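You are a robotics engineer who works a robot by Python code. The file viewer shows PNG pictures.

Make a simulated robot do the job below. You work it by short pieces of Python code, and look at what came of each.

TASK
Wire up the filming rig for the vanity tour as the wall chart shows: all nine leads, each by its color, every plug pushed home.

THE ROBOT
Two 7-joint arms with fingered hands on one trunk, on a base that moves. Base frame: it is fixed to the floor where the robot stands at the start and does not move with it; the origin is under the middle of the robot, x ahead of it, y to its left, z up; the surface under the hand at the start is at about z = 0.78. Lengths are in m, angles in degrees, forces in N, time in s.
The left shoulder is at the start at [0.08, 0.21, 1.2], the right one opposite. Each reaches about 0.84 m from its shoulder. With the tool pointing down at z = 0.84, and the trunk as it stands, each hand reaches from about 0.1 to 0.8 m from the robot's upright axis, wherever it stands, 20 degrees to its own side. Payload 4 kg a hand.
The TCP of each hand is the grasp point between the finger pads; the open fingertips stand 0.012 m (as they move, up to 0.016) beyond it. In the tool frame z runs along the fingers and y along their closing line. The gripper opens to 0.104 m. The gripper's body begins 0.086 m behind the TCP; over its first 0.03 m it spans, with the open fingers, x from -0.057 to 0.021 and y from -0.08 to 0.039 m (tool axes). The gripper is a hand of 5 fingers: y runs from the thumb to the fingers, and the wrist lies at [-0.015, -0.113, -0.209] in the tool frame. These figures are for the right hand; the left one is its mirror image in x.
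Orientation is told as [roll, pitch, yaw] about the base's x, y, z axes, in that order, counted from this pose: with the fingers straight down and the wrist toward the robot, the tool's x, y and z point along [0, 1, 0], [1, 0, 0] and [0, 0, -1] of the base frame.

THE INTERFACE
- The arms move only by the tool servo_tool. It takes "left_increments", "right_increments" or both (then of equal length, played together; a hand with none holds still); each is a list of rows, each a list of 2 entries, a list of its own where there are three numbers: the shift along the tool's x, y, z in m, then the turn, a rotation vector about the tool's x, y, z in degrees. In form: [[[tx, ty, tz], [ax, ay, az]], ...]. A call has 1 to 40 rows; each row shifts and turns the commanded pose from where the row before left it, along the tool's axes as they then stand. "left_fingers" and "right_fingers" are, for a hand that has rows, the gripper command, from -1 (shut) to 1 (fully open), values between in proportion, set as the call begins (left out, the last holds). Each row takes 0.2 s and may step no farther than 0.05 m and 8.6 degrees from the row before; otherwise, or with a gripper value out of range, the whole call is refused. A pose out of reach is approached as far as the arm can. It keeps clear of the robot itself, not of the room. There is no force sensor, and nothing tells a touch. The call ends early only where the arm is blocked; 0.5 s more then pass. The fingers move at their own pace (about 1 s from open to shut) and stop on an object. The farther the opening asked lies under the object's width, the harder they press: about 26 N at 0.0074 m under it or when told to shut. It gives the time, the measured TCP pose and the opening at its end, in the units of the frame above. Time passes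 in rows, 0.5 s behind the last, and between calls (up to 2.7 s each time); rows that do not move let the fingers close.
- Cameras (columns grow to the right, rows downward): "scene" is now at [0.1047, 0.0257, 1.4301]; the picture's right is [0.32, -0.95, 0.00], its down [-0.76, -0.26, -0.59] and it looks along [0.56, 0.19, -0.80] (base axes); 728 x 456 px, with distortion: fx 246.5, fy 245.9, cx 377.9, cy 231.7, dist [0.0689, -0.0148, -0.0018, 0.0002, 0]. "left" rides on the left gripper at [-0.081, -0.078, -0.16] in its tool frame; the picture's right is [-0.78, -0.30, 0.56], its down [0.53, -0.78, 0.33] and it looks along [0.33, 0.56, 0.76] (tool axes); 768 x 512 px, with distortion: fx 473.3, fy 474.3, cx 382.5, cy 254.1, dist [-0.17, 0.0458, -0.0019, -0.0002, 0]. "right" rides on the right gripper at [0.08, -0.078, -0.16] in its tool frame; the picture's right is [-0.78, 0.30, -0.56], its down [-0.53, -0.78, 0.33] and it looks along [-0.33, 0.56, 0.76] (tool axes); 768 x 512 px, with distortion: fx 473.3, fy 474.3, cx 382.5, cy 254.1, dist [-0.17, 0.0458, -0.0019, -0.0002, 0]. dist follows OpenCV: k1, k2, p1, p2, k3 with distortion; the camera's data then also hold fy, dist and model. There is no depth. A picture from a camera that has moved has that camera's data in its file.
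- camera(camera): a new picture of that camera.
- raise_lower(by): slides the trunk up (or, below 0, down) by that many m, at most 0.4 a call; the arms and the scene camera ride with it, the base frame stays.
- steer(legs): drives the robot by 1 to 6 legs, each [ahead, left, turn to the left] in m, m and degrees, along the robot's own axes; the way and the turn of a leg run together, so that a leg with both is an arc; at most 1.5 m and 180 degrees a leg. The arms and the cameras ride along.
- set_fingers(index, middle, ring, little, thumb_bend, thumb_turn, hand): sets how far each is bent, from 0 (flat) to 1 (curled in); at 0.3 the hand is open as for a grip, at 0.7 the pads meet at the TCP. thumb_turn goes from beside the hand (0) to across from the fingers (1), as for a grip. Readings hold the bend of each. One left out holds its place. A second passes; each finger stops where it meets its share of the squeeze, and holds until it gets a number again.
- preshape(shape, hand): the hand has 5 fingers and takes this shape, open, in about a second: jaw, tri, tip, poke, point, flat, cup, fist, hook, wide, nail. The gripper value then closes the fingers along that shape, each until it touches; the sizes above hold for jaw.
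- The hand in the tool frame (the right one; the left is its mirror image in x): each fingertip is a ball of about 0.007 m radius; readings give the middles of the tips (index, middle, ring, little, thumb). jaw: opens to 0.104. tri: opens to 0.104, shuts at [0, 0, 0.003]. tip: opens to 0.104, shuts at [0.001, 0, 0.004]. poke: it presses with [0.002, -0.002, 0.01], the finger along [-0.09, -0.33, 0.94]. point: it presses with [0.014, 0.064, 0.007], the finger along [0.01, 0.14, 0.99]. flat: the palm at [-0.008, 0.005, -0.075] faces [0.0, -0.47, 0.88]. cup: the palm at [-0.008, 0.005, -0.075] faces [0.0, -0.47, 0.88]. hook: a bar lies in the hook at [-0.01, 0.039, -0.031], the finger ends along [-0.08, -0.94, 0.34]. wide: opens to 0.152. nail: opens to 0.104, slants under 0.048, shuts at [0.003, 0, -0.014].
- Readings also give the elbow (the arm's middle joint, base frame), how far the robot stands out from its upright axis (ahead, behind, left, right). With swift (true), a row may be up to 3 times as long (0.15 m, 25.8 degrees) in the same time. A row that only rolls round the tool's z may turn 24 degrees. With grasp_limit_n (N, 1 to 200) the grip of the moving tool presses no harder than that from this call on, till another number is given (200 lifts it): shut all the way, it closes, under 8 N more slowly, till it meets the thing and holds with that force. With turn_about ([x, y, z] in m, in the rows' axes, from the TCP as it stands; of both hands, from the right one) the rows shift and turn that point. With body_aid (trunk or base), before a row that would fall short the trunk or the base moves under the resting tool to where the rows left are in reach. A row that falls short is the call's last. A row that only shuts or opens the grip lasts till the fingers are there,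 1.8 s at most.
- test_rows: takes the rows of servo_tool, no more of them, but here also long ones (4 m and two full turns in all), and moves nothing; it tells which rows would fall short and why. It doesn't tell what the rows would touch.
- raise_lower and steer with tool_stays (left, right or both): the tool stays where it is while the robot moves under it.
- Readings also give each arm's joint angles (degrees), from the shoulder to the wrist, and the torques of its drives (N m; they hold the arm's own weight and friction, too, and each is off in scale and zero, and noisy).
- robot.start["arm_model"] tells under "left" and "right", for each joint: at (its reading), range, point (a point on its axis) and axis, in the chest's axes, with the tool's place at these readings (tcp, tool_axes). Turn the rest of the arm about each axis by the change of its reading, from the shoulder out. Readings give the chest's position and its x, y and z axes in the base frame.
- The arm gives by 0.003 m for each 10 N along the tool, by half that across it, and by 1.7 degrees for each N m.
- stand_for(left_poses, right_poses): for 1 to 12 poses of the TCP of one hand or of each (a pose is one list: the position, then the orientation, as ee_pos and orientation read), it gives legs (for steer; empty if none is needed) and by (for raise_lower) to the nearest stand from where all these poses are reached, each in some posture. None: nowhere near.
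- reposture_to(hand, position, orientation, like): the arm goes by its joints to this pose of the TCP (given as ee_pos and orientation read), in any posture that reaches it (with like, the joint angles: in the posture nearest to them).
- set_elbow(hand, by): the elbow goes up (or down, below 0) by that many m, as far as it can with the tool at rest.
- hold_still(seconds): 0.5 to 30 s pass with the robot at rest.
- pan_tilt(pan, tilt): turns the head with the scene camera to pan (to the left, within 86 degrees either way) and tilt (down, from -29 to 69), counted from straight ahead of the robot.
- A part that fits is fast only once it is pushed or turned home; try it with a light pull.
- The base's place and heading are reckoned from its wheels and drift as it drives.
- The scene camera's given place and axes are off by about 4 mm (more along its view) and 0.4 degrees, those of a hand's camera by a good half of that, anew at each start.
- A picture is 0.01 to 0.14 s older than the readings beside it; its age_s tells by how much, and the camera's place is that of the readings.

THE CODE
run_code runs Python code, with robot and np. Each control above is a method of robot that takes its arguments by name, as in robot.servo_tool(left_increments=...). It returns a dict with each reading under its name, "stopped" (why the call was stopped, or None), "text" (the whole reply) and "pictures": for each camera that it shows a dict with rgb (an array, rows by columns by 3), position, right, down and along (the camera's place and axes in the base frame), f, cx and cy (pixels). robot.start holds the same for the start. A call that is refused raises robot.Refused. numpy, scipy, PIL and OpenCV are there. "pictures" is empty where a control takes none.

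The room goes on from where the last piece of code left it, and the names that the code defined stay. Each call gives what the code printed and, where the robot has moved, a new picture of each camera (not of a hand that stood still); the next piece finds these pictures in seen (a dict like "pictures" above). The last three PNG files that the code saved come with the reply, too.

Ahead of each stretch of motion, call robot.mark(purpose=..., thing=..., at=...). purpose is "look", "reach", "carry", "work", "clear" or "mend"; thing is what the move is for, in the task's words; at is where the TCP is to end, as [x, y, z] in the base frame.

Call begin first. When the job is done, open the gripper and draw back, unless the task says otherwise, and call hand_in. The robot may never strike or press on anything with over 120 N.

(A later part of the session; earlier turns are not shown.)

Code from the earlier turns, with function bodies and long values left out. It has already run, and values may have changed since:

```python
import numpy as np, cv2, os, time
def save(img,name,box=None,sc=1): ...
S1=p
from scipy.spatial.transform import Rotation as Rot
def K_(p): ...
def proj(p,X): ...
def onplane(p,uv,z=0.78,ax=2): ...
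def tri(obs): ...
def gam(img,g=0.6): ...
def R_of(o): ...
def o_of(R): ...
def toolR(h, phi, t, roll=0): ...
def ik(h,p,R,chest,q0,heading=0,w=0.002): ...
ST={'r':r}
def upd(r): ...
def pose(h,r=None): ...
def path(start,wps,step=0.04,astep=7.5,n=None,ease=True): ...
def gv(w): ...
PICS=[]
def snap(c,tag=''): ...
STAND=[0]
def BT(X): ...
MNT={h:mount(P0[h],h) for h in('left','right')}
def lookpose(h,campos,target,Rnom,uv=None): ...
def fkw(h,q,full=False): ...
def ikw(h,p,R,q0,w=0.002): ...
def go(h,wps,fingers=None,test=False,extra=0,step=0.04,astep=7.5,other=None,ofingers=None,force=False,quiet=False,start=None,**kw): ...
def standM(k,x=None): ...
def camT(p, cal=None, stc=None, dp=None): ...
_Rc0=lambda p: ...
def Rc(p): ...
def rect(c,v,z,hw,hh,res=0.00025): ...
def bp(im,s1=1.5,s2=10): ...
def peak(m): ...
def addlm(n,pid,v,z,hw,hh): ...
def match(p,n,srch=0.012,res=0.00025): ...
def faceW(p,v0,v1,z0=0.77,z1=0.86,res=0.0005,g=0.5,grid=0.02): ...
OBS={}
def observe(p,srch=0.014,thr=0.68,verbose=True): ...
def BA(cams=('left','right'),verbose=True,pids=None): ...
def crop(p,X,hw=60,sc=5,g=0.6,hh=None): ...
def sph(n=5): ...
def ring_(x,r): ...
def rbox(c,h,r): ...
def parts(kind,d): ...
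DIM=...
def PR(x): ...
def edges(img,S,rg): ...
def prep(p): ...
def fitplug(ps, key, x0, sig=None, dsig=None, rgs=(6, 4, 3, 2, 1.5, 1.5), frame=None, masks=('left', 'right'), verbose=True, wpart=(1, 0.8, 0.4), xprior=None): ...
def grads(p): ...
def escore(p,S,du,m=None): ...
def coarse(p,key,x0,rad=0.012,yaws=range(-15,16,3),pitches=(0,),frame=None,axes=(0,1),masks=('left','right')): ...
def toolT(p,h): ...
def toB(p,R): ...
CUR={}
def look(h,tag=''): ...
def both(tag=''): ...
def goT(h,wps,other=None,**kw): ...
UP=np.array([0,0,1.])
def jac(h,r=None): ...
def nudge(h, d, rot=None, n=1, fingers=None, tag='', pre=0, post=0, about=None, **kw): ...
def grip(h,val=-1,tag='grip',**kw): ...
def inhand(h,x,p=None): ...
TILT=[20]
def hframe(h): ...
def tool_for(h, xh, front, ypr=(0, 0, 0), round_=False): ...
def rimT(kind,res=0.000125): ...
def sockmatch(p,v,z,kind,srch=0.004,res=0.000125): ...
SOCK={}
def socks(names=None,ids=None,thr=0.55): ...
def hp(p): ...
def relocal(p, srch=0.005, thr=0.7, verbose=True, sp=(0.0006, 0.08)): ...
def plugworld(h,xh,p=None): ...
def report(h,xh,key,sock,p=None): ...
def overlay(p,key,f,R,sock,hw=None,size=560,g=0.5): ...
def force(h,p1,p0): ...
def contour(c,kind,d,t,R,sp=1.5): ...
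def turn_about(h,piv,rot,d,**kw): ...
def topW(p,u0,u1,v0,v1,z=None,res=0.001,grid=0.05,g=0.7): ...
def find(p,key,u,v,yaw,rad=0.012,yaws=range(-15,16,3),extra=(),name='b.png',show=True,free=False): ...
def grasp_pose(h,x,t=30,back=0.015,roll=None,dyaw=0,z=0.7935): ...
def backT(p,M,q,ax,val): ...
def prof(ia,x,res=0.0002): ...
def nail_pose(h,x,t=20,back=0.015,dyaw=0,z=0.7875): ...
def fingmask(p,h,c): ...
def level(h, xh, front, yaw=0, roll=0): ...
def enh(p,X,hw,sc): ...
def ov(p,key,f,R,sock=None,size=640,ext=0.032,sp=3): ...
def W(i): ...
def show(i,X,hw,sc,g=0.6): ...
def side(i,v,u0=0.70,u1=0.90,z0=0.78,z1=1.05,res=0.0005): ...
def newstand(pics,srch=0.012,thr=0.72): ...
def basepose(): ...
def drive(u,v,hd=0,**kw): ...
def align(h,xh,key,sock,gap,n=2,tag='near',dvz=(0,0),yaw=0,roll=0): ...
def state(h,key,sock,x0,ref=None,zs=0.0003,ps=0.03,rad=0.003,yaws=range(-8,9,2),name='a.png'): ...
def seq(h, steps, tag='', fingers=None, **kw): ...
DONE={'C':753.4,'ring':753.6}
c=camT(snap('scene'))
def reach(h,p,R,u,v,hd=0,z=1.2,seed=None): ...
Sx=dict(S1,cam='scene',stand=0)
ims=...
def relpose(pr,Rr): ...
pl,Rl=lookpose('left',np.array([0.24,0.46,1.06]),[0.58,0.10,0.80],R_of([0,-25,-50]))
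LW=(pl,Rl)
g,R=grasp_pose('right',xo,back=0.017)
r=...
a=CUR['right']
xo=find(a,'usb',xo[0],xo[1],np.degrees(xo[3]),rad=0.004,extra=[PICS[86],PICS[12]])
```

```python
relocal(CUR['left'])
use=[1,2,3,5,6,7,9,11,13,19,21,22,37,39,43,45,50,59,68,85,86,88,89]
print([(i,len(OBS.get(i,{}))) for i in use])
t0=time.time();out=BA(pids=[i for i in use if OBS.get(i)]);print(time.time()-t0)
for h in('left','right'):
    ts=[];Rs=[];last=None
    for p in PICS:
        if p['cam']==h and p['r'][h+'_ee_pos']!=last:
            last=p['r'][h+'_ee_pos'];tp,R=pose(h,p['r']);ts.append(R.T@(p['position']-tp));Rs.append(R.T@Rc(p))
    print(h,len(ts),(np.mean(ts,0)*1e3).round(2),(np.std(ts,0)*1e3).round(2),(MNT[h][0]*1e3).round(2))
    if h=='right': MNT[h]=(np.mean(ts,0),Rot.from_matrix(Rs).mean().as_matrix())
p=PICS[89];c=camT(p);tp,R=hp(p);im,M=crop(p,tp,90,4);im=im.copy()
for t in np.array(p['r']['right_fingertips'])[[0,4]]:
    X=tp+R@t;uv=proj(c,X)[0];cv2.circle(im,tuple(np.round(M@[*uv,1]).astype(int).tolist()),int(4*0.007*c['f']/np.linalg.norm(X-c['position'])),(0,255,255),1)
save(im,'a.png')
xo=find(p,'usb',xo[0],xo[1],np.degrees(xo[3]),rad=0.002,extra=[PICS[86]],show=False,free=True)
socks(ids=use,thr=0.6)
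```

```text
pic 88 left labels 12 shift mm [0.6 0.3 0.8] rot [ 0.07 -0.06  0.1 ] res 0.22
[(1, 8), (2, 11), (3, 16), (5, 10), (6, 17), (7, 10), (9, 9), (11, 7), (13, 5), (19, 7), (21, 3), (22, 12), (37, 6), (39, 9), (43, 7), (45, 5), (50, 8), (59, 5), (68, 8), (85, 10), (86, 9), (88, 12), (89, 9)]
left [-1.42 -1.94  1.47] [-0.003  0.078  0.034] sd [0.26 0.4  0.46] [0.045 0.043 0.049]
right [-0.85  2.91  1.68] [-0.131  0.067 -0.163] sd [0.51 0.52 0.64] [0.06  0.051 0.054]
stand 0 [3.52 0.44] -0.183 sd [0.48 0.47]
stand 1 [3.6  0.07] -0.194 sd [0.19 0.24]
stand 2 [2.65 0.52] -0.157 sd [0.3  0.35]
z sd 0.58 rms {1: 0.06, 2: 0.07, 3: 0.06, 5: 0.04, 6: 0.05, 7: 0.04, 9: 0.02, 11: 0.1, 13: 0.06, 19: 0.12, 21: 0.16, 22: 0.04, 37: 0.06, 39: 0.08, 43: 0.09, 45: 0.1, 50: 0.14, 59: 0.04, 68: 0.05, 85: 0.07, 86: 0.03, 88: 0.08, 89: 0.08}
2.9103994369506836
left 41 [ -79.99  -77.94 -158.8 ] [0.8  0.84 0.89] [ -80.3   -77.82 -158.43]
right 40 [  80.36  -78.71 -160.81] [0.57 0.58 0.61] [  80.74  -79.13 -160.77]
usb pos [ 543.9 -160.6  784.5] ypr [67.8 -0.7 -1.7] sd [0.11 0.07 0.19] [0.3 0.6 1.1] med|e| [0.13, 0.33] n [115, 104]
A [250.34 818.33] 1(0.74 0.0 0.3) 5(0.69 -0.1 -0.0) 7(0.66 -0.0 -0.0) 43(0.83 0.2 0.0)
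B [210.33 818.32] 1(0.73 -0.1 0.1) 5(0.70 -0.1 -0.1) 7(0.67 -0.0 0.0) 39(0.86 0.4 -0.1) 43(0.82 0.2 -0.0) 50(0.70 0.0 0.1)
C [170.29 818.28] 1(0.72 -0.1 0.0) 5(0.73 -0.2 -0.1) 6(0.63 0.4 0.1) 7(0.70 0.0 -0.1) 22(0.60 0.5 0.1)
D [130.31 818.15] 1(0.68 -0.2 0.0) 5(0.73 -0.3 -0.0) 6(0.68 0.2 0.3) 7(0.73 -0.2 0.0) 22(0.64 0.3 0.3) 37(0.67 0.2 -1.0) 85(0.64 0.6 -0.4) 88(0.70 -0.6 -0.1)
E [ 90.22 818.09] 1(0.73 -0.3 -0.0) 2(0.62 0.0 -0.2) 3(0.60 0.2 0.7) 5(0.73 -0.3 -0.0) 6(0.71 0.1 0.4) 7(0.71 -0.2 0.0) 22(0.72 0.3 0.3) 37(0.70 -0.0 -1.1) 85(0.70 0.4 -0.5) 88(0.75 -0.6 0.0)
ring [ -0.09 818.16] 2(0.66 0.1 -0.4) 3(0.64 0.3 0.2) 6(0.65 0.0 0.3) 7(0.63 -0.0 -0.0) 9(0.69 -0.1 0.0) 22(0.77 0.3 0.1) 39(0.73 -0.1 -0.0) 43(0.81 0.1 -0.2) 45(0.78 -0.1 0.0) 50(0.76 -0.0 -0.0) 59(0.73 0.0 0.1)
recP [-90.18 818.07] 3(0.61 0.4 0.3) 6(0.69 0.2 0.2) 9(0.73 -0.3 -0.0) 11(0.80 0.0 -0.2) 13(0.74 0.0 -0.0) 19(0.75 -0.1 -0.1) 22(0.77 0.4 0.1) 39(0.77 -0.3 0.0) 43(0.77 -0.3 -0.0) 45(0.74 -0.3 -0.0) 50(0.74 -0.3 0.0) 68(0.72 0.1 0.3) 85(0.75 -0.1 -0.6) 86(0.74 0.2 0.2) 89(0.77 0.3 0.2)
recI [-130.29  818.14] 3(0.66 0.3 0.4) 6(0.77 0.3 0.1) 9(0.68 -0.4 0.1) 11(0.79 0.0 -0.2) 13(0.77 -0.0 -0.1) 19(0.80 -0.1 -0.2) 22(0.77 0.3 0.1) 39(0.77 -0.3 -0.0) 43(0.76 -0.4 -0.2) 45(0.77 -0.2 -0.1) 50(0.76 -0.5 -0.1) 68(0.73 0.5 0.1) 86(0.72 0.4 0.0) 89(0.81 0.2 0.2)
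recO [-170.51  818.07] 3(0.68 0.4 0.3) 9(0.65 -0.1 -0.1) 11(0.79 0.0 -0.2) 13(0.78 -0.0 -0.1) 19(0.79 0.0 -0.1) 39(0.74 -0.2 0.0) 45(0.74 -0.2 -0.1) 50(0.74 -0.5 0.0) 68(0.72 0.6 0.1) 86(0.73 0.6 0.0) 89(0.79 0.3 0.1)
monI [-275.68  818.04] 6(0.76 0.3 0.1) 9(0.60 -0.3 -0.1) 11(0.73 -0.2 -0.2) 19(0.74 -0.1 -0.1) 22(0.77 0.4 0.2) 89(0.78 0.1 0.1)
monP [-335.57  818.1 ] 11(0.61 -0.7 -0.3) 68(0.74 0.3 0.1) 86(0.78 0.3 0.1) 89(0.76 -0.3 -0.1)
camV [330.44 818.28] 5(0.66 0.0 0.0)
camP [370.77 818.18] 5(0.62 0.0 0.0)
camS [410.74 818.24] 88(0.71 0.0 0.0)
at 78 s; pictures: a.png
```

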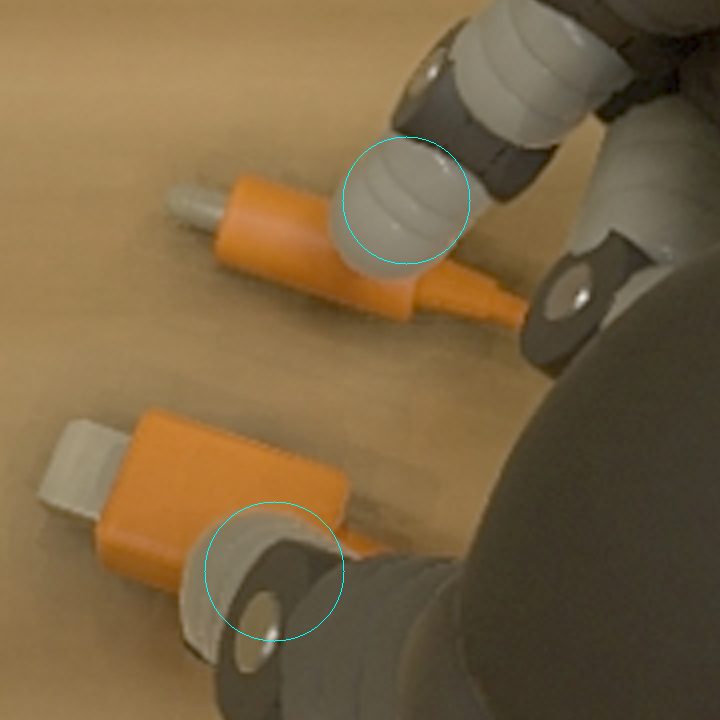

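```python
for i in (37,38,85,86): relocal(PICS[i],verbose=False)
fitplug([PICS[37],PICS[38]],'usb',np.r_[SOCK['C'],0,0,0],sig=[.005,.002,.002,.1,.1,.1],rgs=(2,1.5,1.5))
fitplug([PICS[85],PICS[86]],'bar',np.r_[SOCK['ring'],0,0,0],sig=[.005,.002,.002,.1,.1,.1],rgs=(2,1.5,1.5))
for n in SOCK: SOCK[n][2]=0.8186
ZT=0.7784
def descend(h,key,x,g,R,fingers=None):
    r=goT(h,[(g+0.02*UP,R,0.02),(g,R,0.01)],tag='at',fingers=fingers)
    a=CUR[h];relocal(a,verbose=False)
    x,_,im=fitplug([a],key,x,sig=[.01,.01,.0003,.3,.01,.01],rgs=(3,2,1.5))
    xh=inhand(h,x);print('in hand',(xh[:3]*1e3).round(1),np.degrees(xh[3:]).round(1),'tips',(np.array(r[h+'_fingertips'])[[0,4]]*1e3).round(1).tolist(),'tq',r[h+'_joint torques'],'z',hp(a)[0][2].round(4))
    save(im,'a.png');return x,xh
xo[2]=0.7847;xo[4:]=0
g,R=grasp_pose('right',xo,back=0.017)
print(PICS[89]['r']['right_joint torques'])
xo,xh=descend('right','usb',xo,g,R)
```

```text
usb pos [753.4 170.  818.8] ypr [ 0.4 -1.6 -1.2] sd [0.1  0.17 0.34] [0.5 1.1 1.5] med|e| [0.21, 0.25] n [129, 47]
bar pos [753.6  -0.1 818.7] ypr [1.3 0.8 0. ] sd [0.18 0.14 0.4 ] [0.4 1.3 0. ] med|e| [0.21, 0.23] n [96, 35]
[-0.26, -0.58, -1.69, 7.77, 0.04, 0.86, 0.02]
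[right 91] rows 5 err mm [-1.7  1.2  0.6] deg 0.39 at [ 0.535  -0.1767  0.7941] w 0.0293 q [30, -29, -27, 116, 4, -45, 19] elb [ 0.08 -0.21  0.94] t 79.1
usb pos [ 543.5 -160.7  785.1] ypr [67.5  0.7  0.1] sd [0.14 0.07 0.26] [0.3 0.5 0.6] med|e| [0.26] n [188]
in hand [18.4 -1.2 -8.7] [-0.   0.4  1.4] tips [[0.0, 21.5, 3.5], [0.2, -22.8, 2.9]] tq [-0.33, -0.88, -1.67, 7.46, 0.07, 0.93, -0.02] z 0.7938
at 79 s; pictures: scene, right, a.png
```

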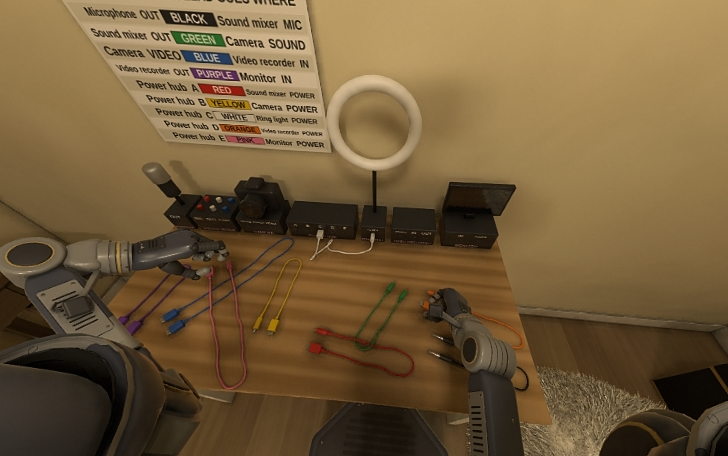

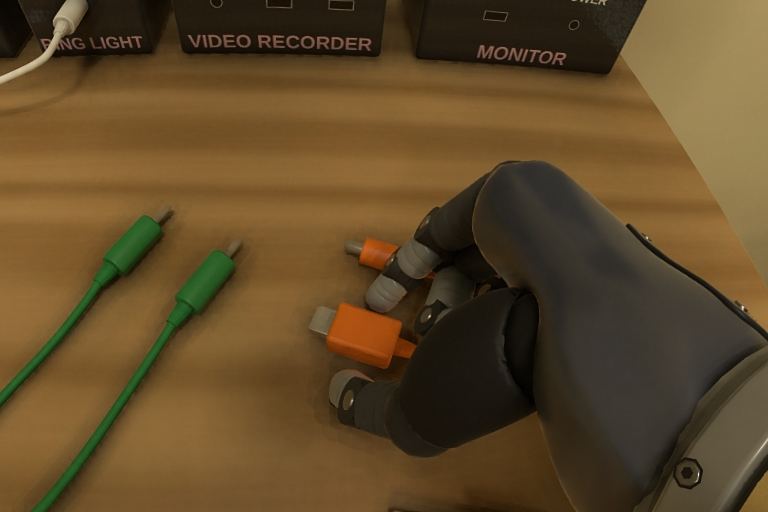

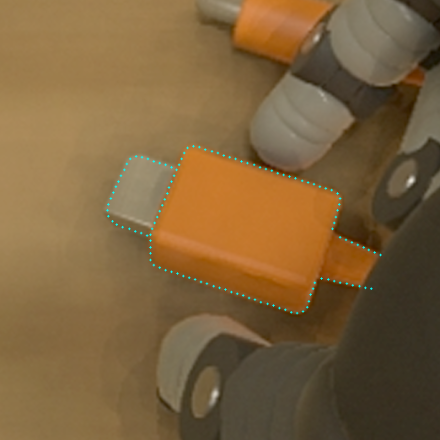

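```python
nudge('right',[0.0008,-0.0003,-0.0018],tag='at')
a=CUR['right'];relocal(a,verbose=False)
xo,_,im=fitplug([a],'usb',xo,sig=[.01,.01,.0002,.3,.01,.01],rgs=(2,1.5))
xh=inhand('right',xo);print('in hand',(xh[:3]*1e3).round(1),np.degrees(xh[3:]).round(1),(np.array(a['r']['right_fingertips'])[[0,4]]*1e3).round(1).tolist());force('right',a,PICS[91])
```

```text
[right 93] moved mm [ 0.6 -1.  -1.3] turn [0.1 0.  0. ] at [ 0.5356 -0.1777  0.7927] w 0.0298 tq [-0.58, -1.12, -1.49, 6.74, -0.11, 0.61, -0.09] t 79.8
usb pos [ 543.3 -160.9  785.1] ypr [67.4  1.1  0. ] sd [0.11 0.06 0.19] [0.3 0.5 0.6] med|e| [0.26] n [170]
in hand [18.5  0.6 -7.5] [-0.1  0.9  1.4] [[0.0, 21.5, 3.5], [1.0, -23.3, 3.2]]
force on plug (u,v,z) [-0.5 -0.1 -1.6] resid [-0.22  0.25 -0.04  0.03 -0.03 -0.02 -0.02]
at 80 s; pictures: scene
```

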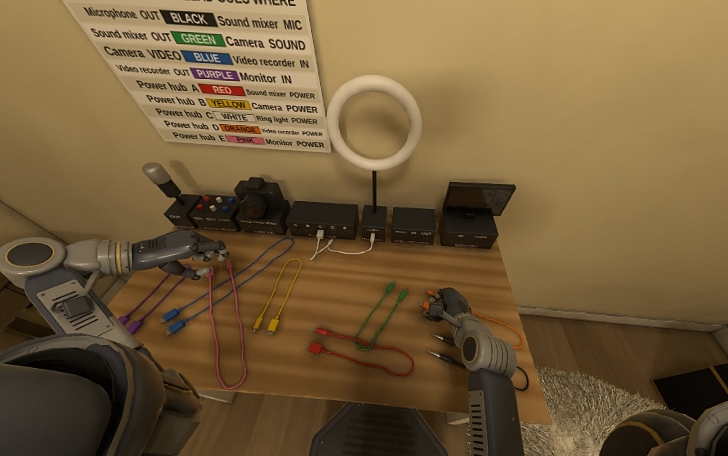

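```python
grip('right',grasp_limit_n=15)
def held(h,key,x0,zs=0.0003,ps=0.02,rad=0.004,yaws=range(-8,9,2),name='a.png',rs=0.02):
    a=CUR[h]
    x1=coarse(a,key,x0,rad=rad,yaws=yaws,frame=hframe(h)) if rad else x0
    x2,_,im=fitplug([a],key,x1,sig=[.005,.005,zs,.3,ps,rs],rgs=(2,1.5,1.2),frame=hframe(h))
    print('   tips',(np.array(a['r'][h+'_fingertips'])[[0,4]]*1e3).round(1).tolist())
    if name: f,R=plugworld(h,x2);save(ov(a,key,f,R,size=480),name)
    return x2
xh=held('right','usb',xh)
```

```text
[right 95] w 0.0122 tips [[1.1, 12.2, 4.5], [1.5, -15.9, 2.5]] at [ 0.5355 -0.1774  0.7923] tq [-0.16, -1.13, -1.44, 7.07, -0.21, 0.77, -0.05] t 81.3
usb pos [18.4  2.9 -7.4] ypr [0.2 1.6 1.3] sd [0.08 0.16 0.28] [0.4 0.7 1.1] med|e| [0.26] n [103]
   tips [[1.1, 12.2, 4.5], [1.5, -15.9, 2.5]]
at 81 s; pictures: scene, right, a.png
```

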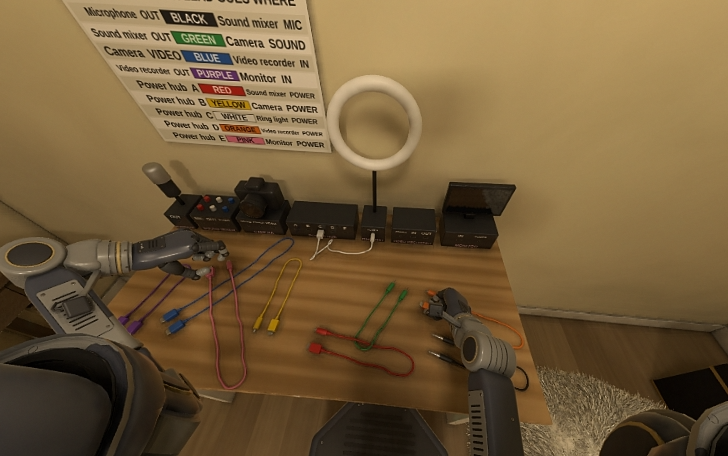

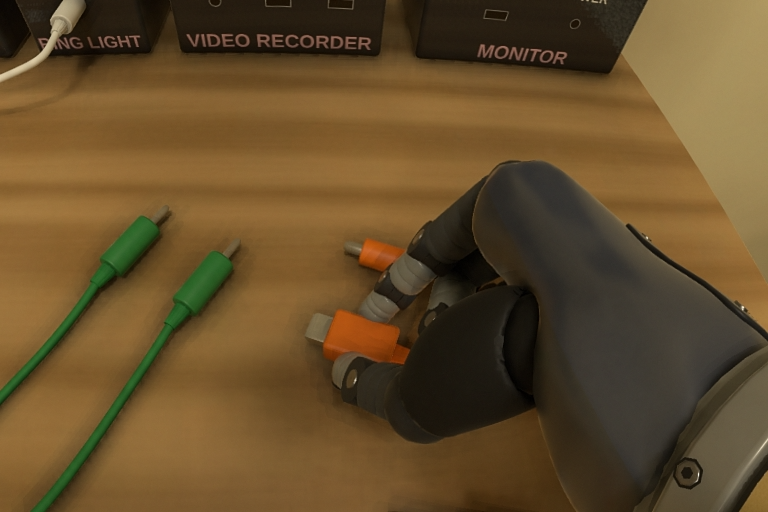

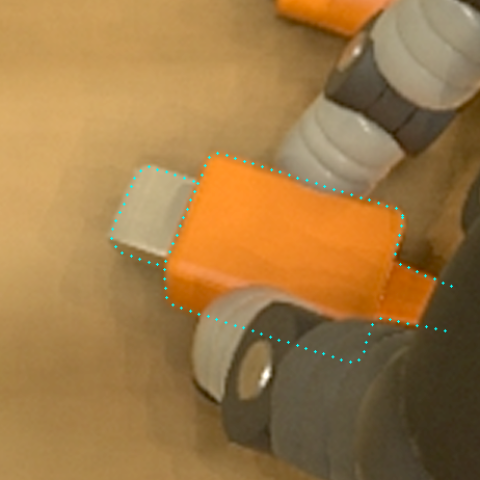

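```python
robot.mark(purpose="carry",thing="orange lead, flat plug to power hub D",at=toB([0.736,0.128,0.826],np.eye(3))[0].tolist())
p,R=hp(CUR['right'])
r=goT('right',[(p+[0,0,0.02],R,0.012),(np.array([0.575,-0.195,0.87]),toolR('right',35,30)),(np.array([0.645,-0.205,0.915]),toolR('right',5,30))],tag='lift')
xh=held('right','usb',xh,rad=0.002,yaws=range(-4,5,2),name=None)
drive(0.147,0.27)
a,b=both('drv');newstand([a,b]);print(hp(b)[0])
xh=held('right','usb',xh,rad=0.002,yaws=range(-4,5,2))
```

```text
[right 97] rows 12 err mm [ 1.2 -1.2 -2.1] deg 0.29 at [ 0.6462 -0.2062  0.9129] w 0.0117 q [101, -40, -111, 100, -75, -80, 91] elb [ 0.24 -0.09  0.97] t 84.3
usb pos [18.5  3.3 -7.4] ypr [-0.2  0.9  0.9] sd [0.07 0.17 0.28] [0.4 0.7 1.1] med|e| [0.14] n [83]
   tips [[0.8, 13.4, 3.6], [1.5, -15.9, 2.5]]
leg [0.003 0.335 0.   ] base now [ 0.154  0.273 -0.057] t 87.9
 pic 98 left 9 labels, med res 0.07 dp [-0.6 -0.3  0.1]
 pic 99 right 7 labels, med res 0.14 dp [ 0.5 -0.3 -0.7]
stand 3 [4.1 1. ] -0.06
[0.6505 0.133  0.9125]
usb pos [18.6  3.3 -7.4] ypr [-0.2  0.6  0.3] sd [0.07 0.15 0.28] [0.4 0.7 1.1] med|e| [0.2] n [97]
   tips [[0.8, 13.4, 3.6], [1.5, -15.9, 2.5]]
at 88 s; pictures: scene, right, left, a.png
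```

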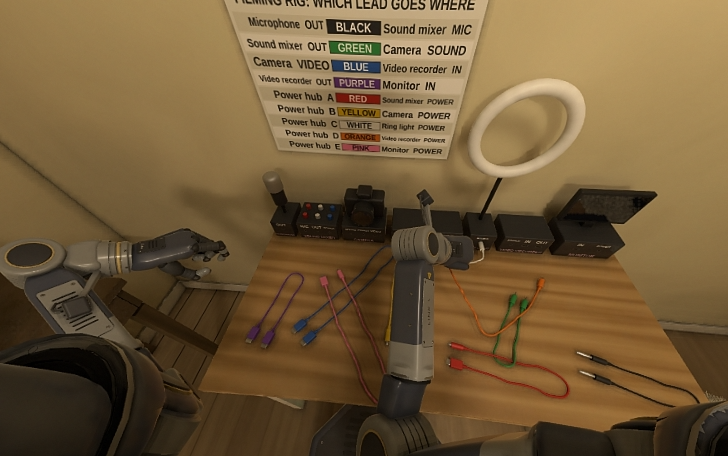

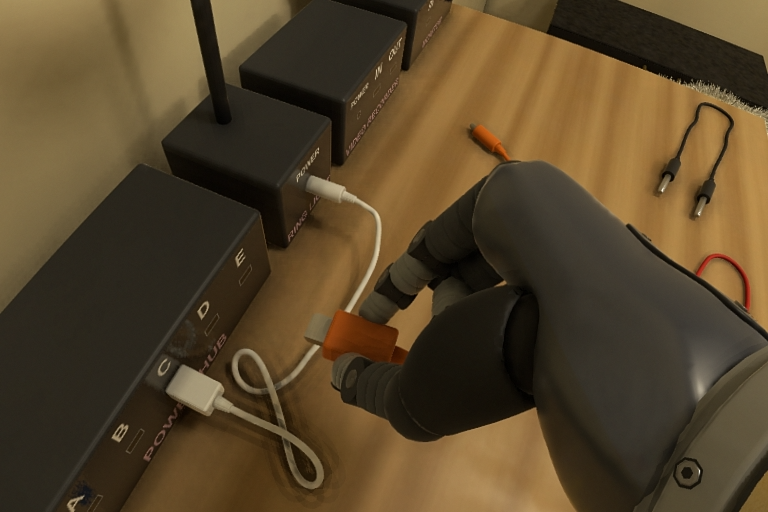

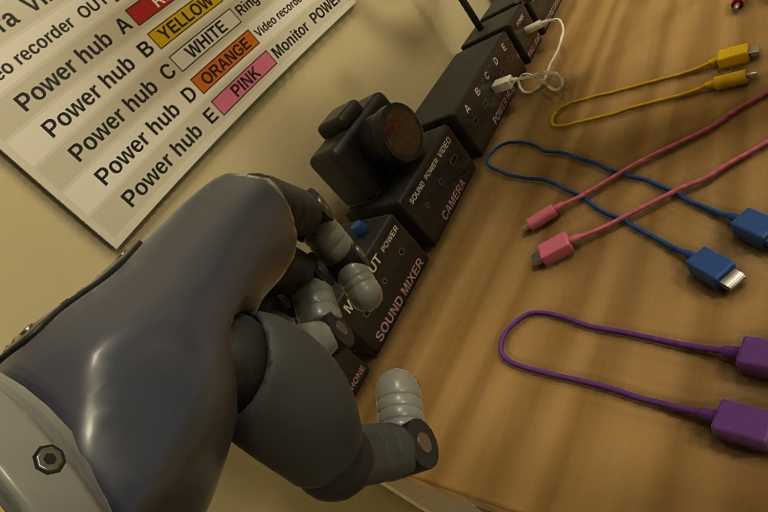

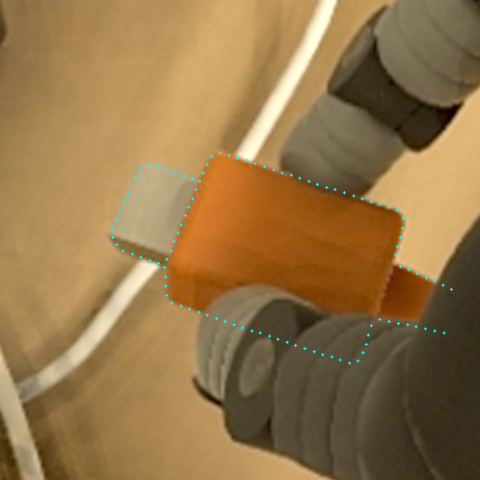

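```python
def pre_pose(h,xh,key,sock,gap,yaw=0,roll=0,dz=0):
    kind=DIM[key][0];pl=DIM[key][1][4 if kind=='flat' else 2];fr=SOCK[sock]+[-pl-gap,0,dz]
    return level(h,xh,fr,yaw,roll) if kind=='round' else tool_for(h,xh,fr,(yaw,0,0))
e=pre_pose('right',xh,'usb','D',0.008);e2=pre_pose('right',xh,'usb','D',-0.022,yaw=-8)
goT('right',[(e[0]+[-0.008,0,0.03],e[1]),e,e2],test=True)
print(ST['r']['right_joint angles'],ST['r']['chest position'])
```

```text
5 right hand would fall short: row 3, 4, 5 (row 3: joint 1 at its end (1 is at the shoulder); short by 0.04 m and 2.0 degrees; another posture of the arm reaches the last pose; with body_aid the robot looks for a place from which the rows are in reach)
right fingertips at the last pose, as now bent (base frame): [[0.728, 0.201, 0.825], [0.687, 0.218, 0.874], [0.67, 0.219, 0.872], [0.658, 0.221, 0.869], [0.729, 0.23, 0.826]]
[100.3, -40.2, -111.1, 99.9, -74.5, -79.6, 91.0] [0.1174, 0.2865, 1.1991]
at 88 s; pictures: scene
```

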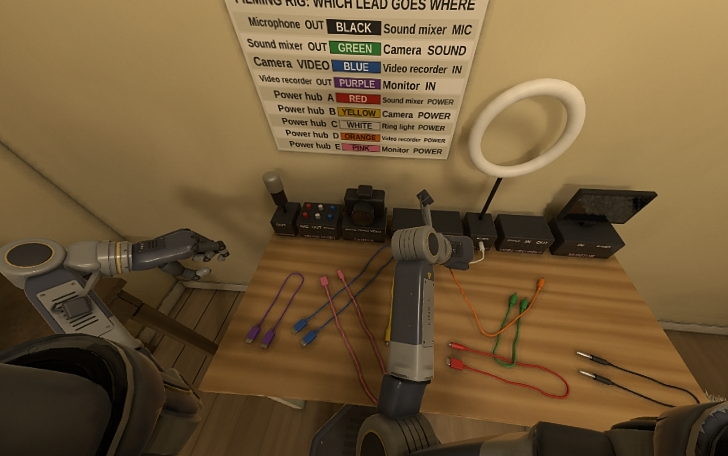

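```python
def tst(h,wps,start=None):
    p0=dict(robot.camera(camera=h)['pictures'][h],cam=h,stand=STAND[0]) if start is None else None
    st=toB(*(hp(p0) if start is None else start));rows=path(st,[toB(w[0],w[1])+tuple(w[2:]) for w in wps])
    if len(rows)>40: return len(rows),False,'long'
    tx=robot.test_rows(**{h+'_increments':rows})['text'];return len(rows),'every row is in reach' in tx,tx.split('\n')[0][:150]
st=hp(CUR['right']);res=[];t0=time.time()
for u in (0.62,0.58,0.54):
  for v in (0.10,0.03,-0.05):
    for yaw in (5,30,55):
        n,ok,tx=tst('right',[(np.array([u,v,0.85]),toolR('right',yaw,30)),(np.array([0.69,(v+0.13)/2,0.86]),toolR('right',yaw*0.5,30)),e,e2],st)
        res.append((n,ok,u,v,yaw))
print([r for r in sorted(res) if r[1]],time.time()-t0)
```

```text
[(10, True, 0.62, 0.03, 30), (10, True, 0.62, 0.1, 30), (11, True, 0.58, 0.1, 30), (12, True, 0.58, 0.03, 5), (13, True, 0.54, 0.1, 30), (13, True, 0.58, 0.03, 30), (15, True, 0.54, 0.03, 5), (15, True, 0.54, 0.03, 30), (16, True, 0.58, 0.03, 55), (16, True, 0.58, 0.1, 55), (16, True, 0.62, 0.03, 55), (16, True, 0.62, 0.1, 55), (17, True, 0.62, -0.05, 30), (17, True, 0.62, -0.05, 55), (18, True, 0.54, 0.03, 55), (18, True, 0.54, 0.1, 55), (19, True, 0.58, -0.05, 5), (19, True, 0.58, -0.05, 30), (19, True, 0.58, -0.05, 55), (20, True, 0.54, -0.05, 5), (20, True, 0.54, -0.05, 30), (21, True, 0.54, -0.05, 55)] 10.666513919830322
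at 88 s; pictures: scene
```

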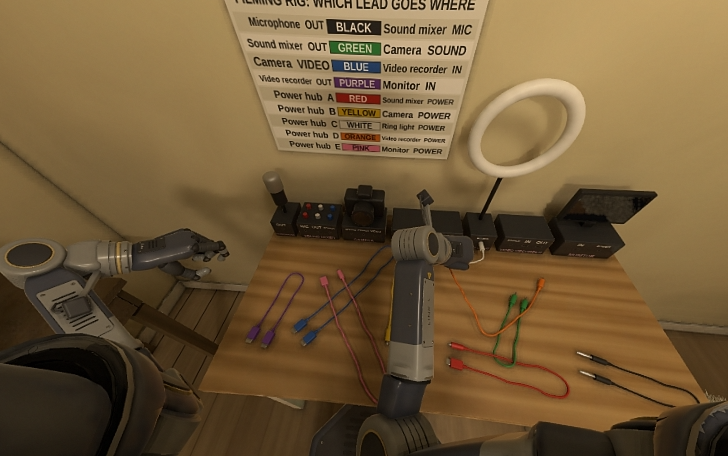

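```python
r=goT('right',[(np.array([0.62,0.10,0.85]),toolR('right',30,30)),(np.array([0.69,0.115,0.855]),toolR('right',13,30)),e+(0.015,)],tag='pre')
a=CUR['right'];relocal(a);relocal(CUR['left'],verbose=False)
xh=state('right','usb','D',xh,rad=0.002,yaws=range(-4,5,2),ps=0.02)
```

```text
[right 101] rows 10 err mm [ 0.9 -0.6  1.4] deg 0.17 at [0.7193 0.1264 0.8272] w 0.0111 q [8, 37, -56, 74, -17, -103, 138] elb [0.39 0.02 0.95] t 91.6
pic 101 right labels 1 shift mm [-0.9  0.5 -0.6] rot [-0.07  0.04 -0.01] res {'tE': 0.1}
tips [[1.9, 13.5, 4.5], [1.5, -15.9, 2.5]]
usb pos [18.4  3.7 -7.3] ypr [ 0.8 -0.5  0.2] sd [0.07 0.15 0.27] [0.4 0.8 1.5] med|e| [0.17] n [118]
tip-socket mm [-8.3  0.6  0.9] front gap 17.3 ypr [ 1.  -1.   0.1]
at 92 s; pictures: scene, right, a.png
```

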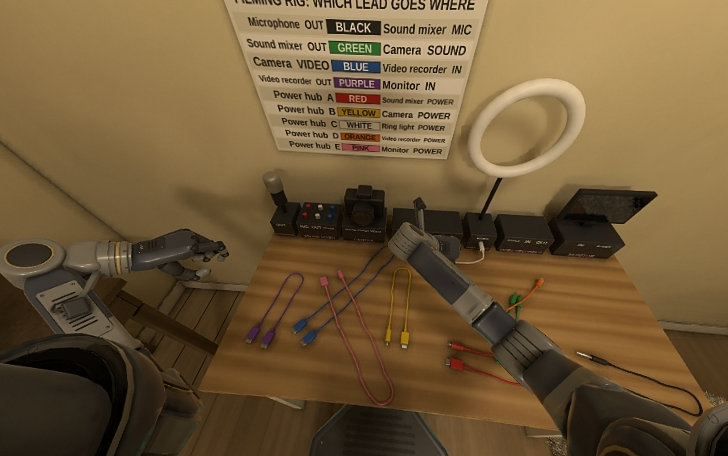

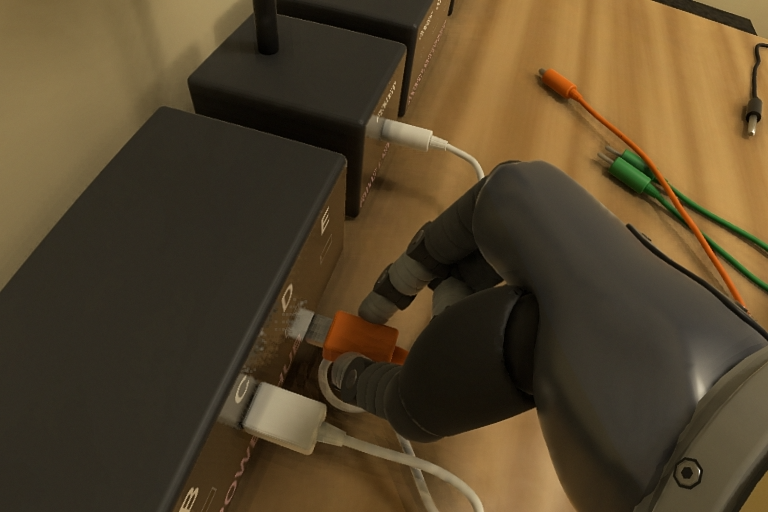

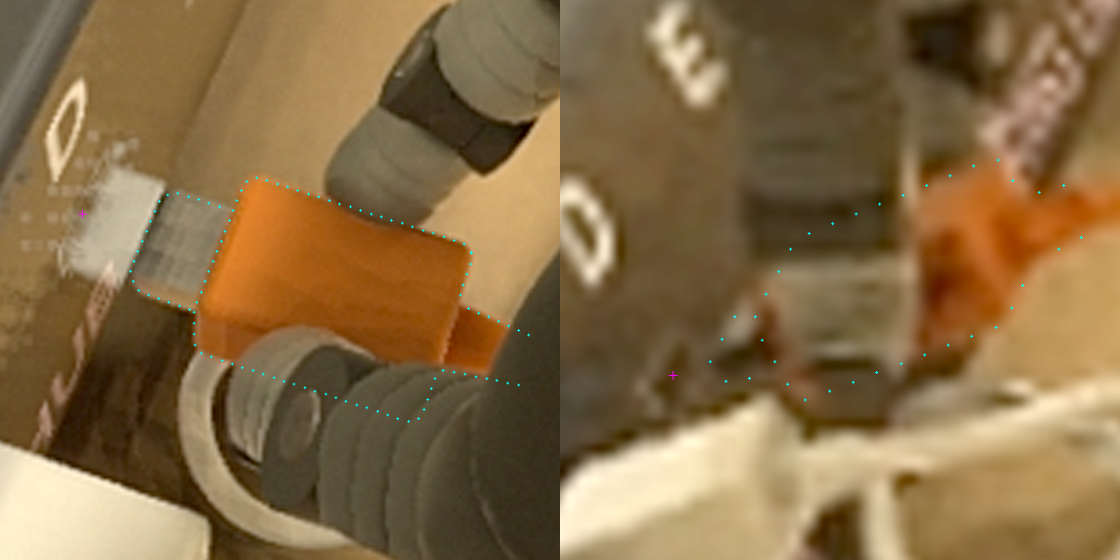

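```python
def push(h,xh,key,sock,extra=0.010,yawc=7,dv=0,dz=0):
    off,ypr=report(h,xh,key,sock);kind=DIM[key][0];pl=DIM[key][1][4 if kind=='flat' else 2];sg=1 if h=='left' else -1
    f,R=plugworld(h,xh);tip=f+R[:,0]*pl;S=SOCK[sock]
    rot0=[-ypr[2] if kind=='flat' else 0,-ypr[1],-ypr[0]+sg*1.0]
    d1=-off+[-0.0012,dv,dz];tot=pl+0.0012+extra
    steps=[(d1,rot0,max(1,int(np.ceil(max(np.linalg.norm(d1)/0.005,np.linalg.norm(rot0)/4)))),tip),([0.0075,0,0],[0,0,sg*yawc*0.45],3,S),([tot-0.0075,0,0],[0,0,sg*yawc*0.4],4,S+[0.006,0,0])]
    robot.mark(purpose="work",thing=THING[0],at=toB(hp(CUR[h])[0]+d1+[pl,0,0],np.eye(3))[0].tolist())
    ref=CUR[h];seq(h,steps,tag='push');return ref
THING=['orange lead, flat plug into power hub D']
REF=push('right',xh,'usb','D')
x0=xh.copy();x0[0]-=0.003;x0[3]+=0.12
xh2=state('right','usb','D',x0,REF,rad=0.003)
```

```text
tip-socket mm [-8.3  0.6  0.9] front gap 17.3 ypr [ 1.  -1.   0.1]
[right 103] asked [27.1  3.1 -0.4] moved [22.1  3.3  0.3] turn [-0.3  1.  -8. ] at [0.7414 0.1297 0.8275] w 0.0105 t 93.9
tips [[4.2, 11.1, 4.0], [-1.4, -13.6, 1.7]]
force on plug (u,v,z) [ 5.8  0.9 -0.8] resid [-0.43  1.62  0.05 -0.92  0.18 -0.09 -0.04]
usb pos [13.9  2.3 -7.3] ypr [ 8.2 -0.7  0.2] sd [0.22 0.51 0.3 ] [1.4 1.7 1.7] med|e| [0.09] n [32]
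tip-socket mm [10.4 -0.3  1.4] front gap -1.4 ypr [ 0.3 -0.2 -0.2]
at 94 s; pictures: scene, right, a.png
```

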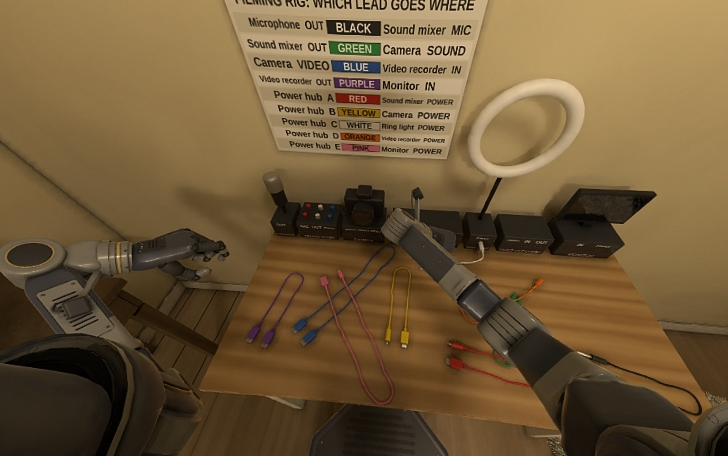

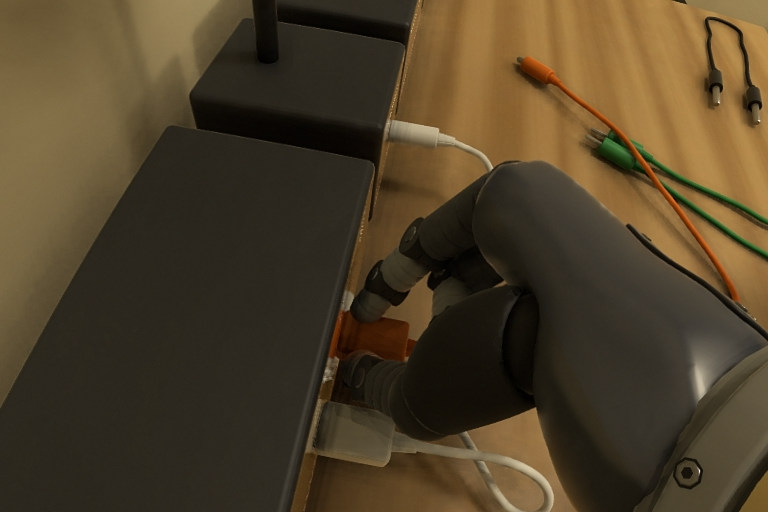

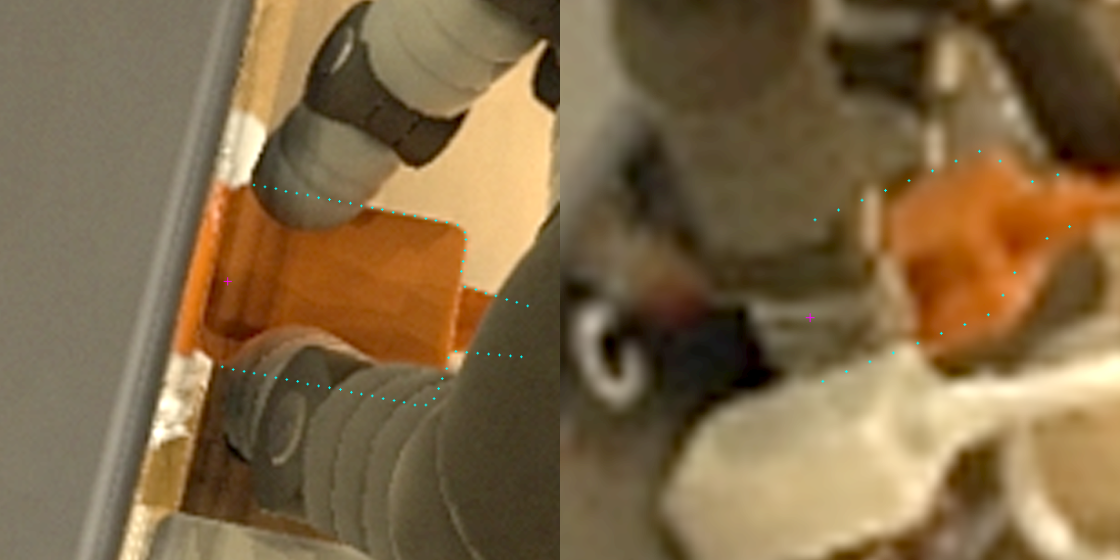

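```python
def release(h,sock,key,wps,w=0.026,ease=0.0055,yawb=5,name='a.png'):
    sg=1 if h=='left' else -1
    if ease: seq(h,[([-ease,0,0],[0,0,-sg*yawb],2,SOCK[sock])],tag='ease')
    p,R=hp(CUR[h]);W=[(p+[0,0,0.0008],R,0.0005),(p+[-0.007,0,0.028],R,0.015)]+wps(p,R)
    robot.mark(purpose="clear",thing=THING[0].split(' into')[0],at=toB(W[-1][0],np.eye(3))[0].tolist())
    r=goT(h,W,fingers=gv(w),tag='off')
    return seated(sock,key,[CUR[h]],name)
def seated(sock,key,ps,name='a.png'):
    for p in ps: relocal(p,verbose=False)
    xw,_,im=fitplug(ps,key,np.r_[SOCK[sock]+[-0.0005,0,0],0,0,0],sig=[.005,.0003,.0003,.05,.03,.05],rgs=(3,2,1.5,1.2))
    DONE[sock]=round(xw[0]*1e3,1);print('SEATED',sock,DONE[sock],'labels',[len(OBS.get(p['id'],{})) for p in ps])
    if name: save(im,name)
    return xw
save(topW(PICS[101],0.45,0.78,-0.3,0.1,res=0.0006),'b.png')
release('right','D','usb',lambda p,R:[(p+[-0.06,-0.05,0.065],toolR('right',-12,25))])
```

```text
[right 105] asked [-5.4 -1.1  0. ] moved [-0.5  0.4 -0.9] turn [ 0.1 -0.4  5.3] at [0.741  0.1301 0.8266] w 0.0099 t 94.7
[right 107] rows 7 err mm [-3.4 -2.3 -1.5] deg 0.28 at [0.6776 0.0777 0.8901] w 0.0252 q [-10, 31, -17, 84, -39, -115, 118] elb [0.36 0.08 0.94] t 97.9
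usb pos [753.2 130.4 818.6] ypr [-4.   1.3  2.4] sd [0.09 0.09 0.29] [0.3 1.1 0.8] med|e| [0.16] n [136]
SEATED D 753.2 labels [2]
at 98 s; pictures: scene, right, b.png, a.png
```

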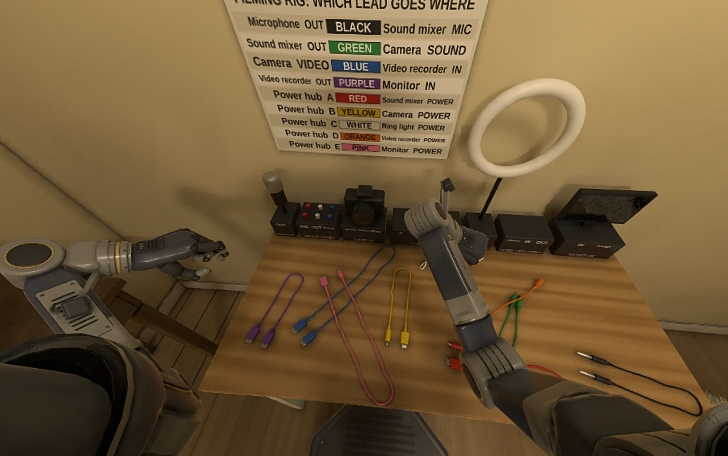

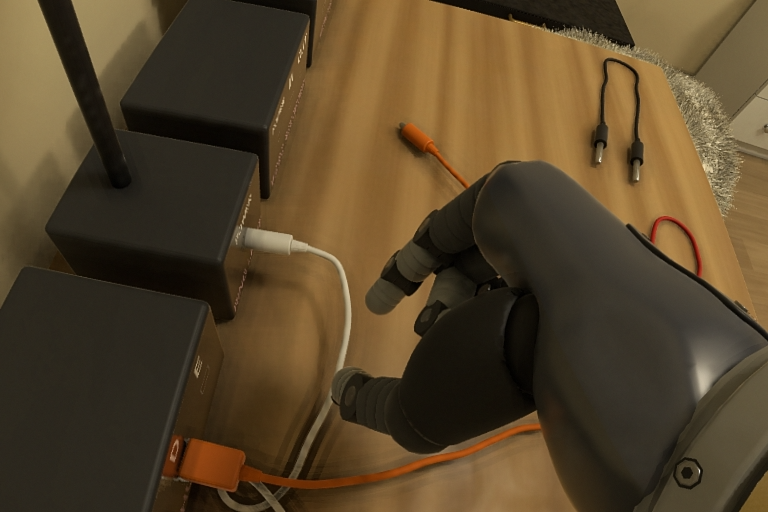

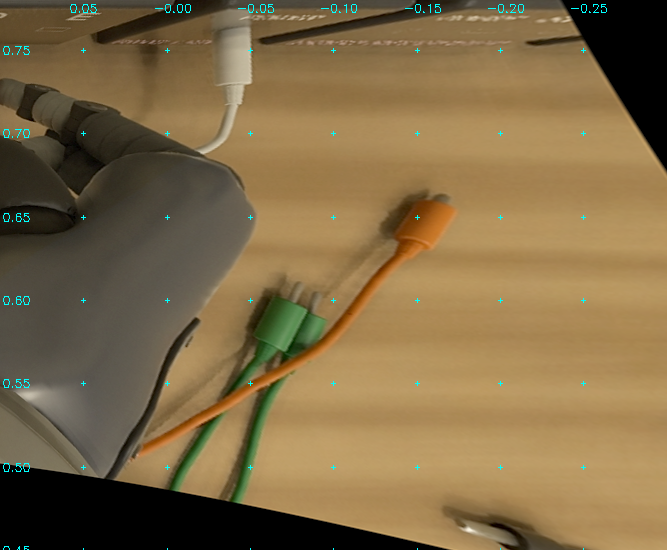

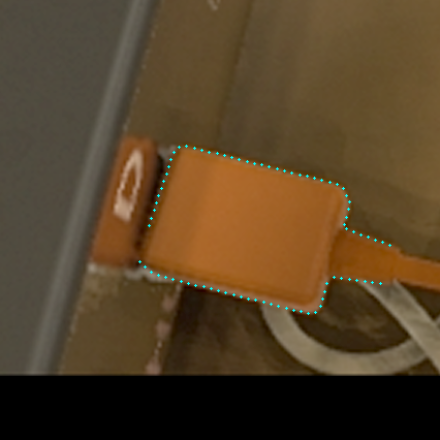

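```python
ZT=0.7786
def find(p,key,u,v,yaw,rad=0.012,yaws=range(-15,16,3),extra=(),name='b.png',show=True,free=False,rolls=(0,)):
    H=DIM[key][1][2 if DIM[key][0]=='flat' else 1]
    x0=coarse(p,key,[u,v,ZT+H/2,np.radians(yaw),0,0],rad=rad,yaws=yaws)
    x,_,im=fitplug([p]+list(extra),key,x0,sig=[.02,.02,.005 if free else .0003,.5,.1 if free else .015,.1 if free else .015],rgs=(2.5,2,1.5))
    if show: save(im,name)
    return x
xob=find(PICS[107],'bar',0.655,-0.16,-28,rad=0.012,yaws=range(-21,22,3),extra=[PICS[101],PICS[99]],free=True)
```

```text
bar pos [ 655.2 -164.7  782.1] ypr [-45.2   7.1   0. ] sd [0.21 0.6  0.45] [1.3 1.  0. ] med|e| [0.13, 0.08, 1.11] n [71, 72, 50]
at 98 s; pictures: b.png
```

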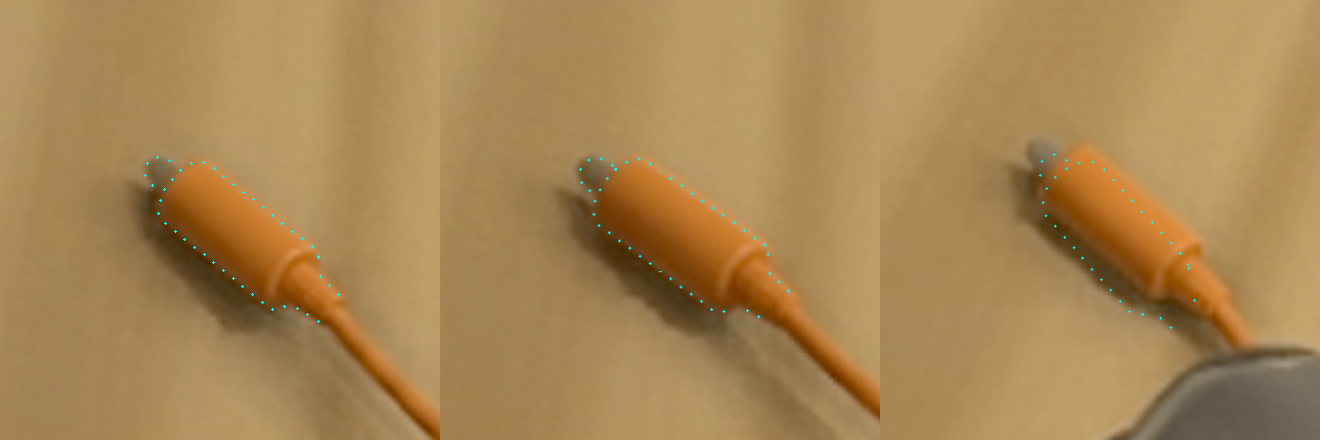

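```python
TILT[0]=8
def nail_pose(h,x,t=8,back=0.018,dyaw=0,z=0.7872,roll=None):
    roll=(-2.5 if h=='left' else 2.5) if roll is None else roll
    d=np.array([np.cos(x[3]),np.sin(x[3]),0]);P=x[:3]-back*d;P[2]=z
    R=toolR(h,np.degrees(x[3])+dyaw,t,roll);return P-R@[-0.0025 if h=='left' else 0.0025,0,-0.0138],R
xob[2]=0.785
g,R=nail_pose('right',xob)
robot.mark(purpose="reach",thing="orange lead, round plug",at=toB(g,R)[0].tolist())
r=goT('right',[(np.array([0.65,-0.06,0.88]),toolR('right',-30,15)),(g+[0,0,0.052],R)],tag='hover')
r=upd(robot.preshape(shape='nail',hand='right'));both('hover');a=CUR['right'];relocal(a)
xob=find(a,'bar',xob[0],xob[1],np.degrees(xob[3]),rad=0.008,extra=[PICS[107]],free=True)
```

```text
[right 109] rows 8 err mm [1.8 0.7 2.4] deg 0.23 at [ 0.6444 -0.1504  0.8276] w 0.0252 q [7, 40, 11, 62, -43, -109, 111] elb [0.41 0.04 0.96] t 100.5
pic 111 no labels
bar pos [ 656.2 -163.2  784. ] ypr [-45.9   7.3  -0. ] sd [0.17 0.12 0.37] [0.5 1.3 0. ] med|e| [0.22, 0.2] n [138, 70]
at 102 s; pictures: scene, right, b.png
```

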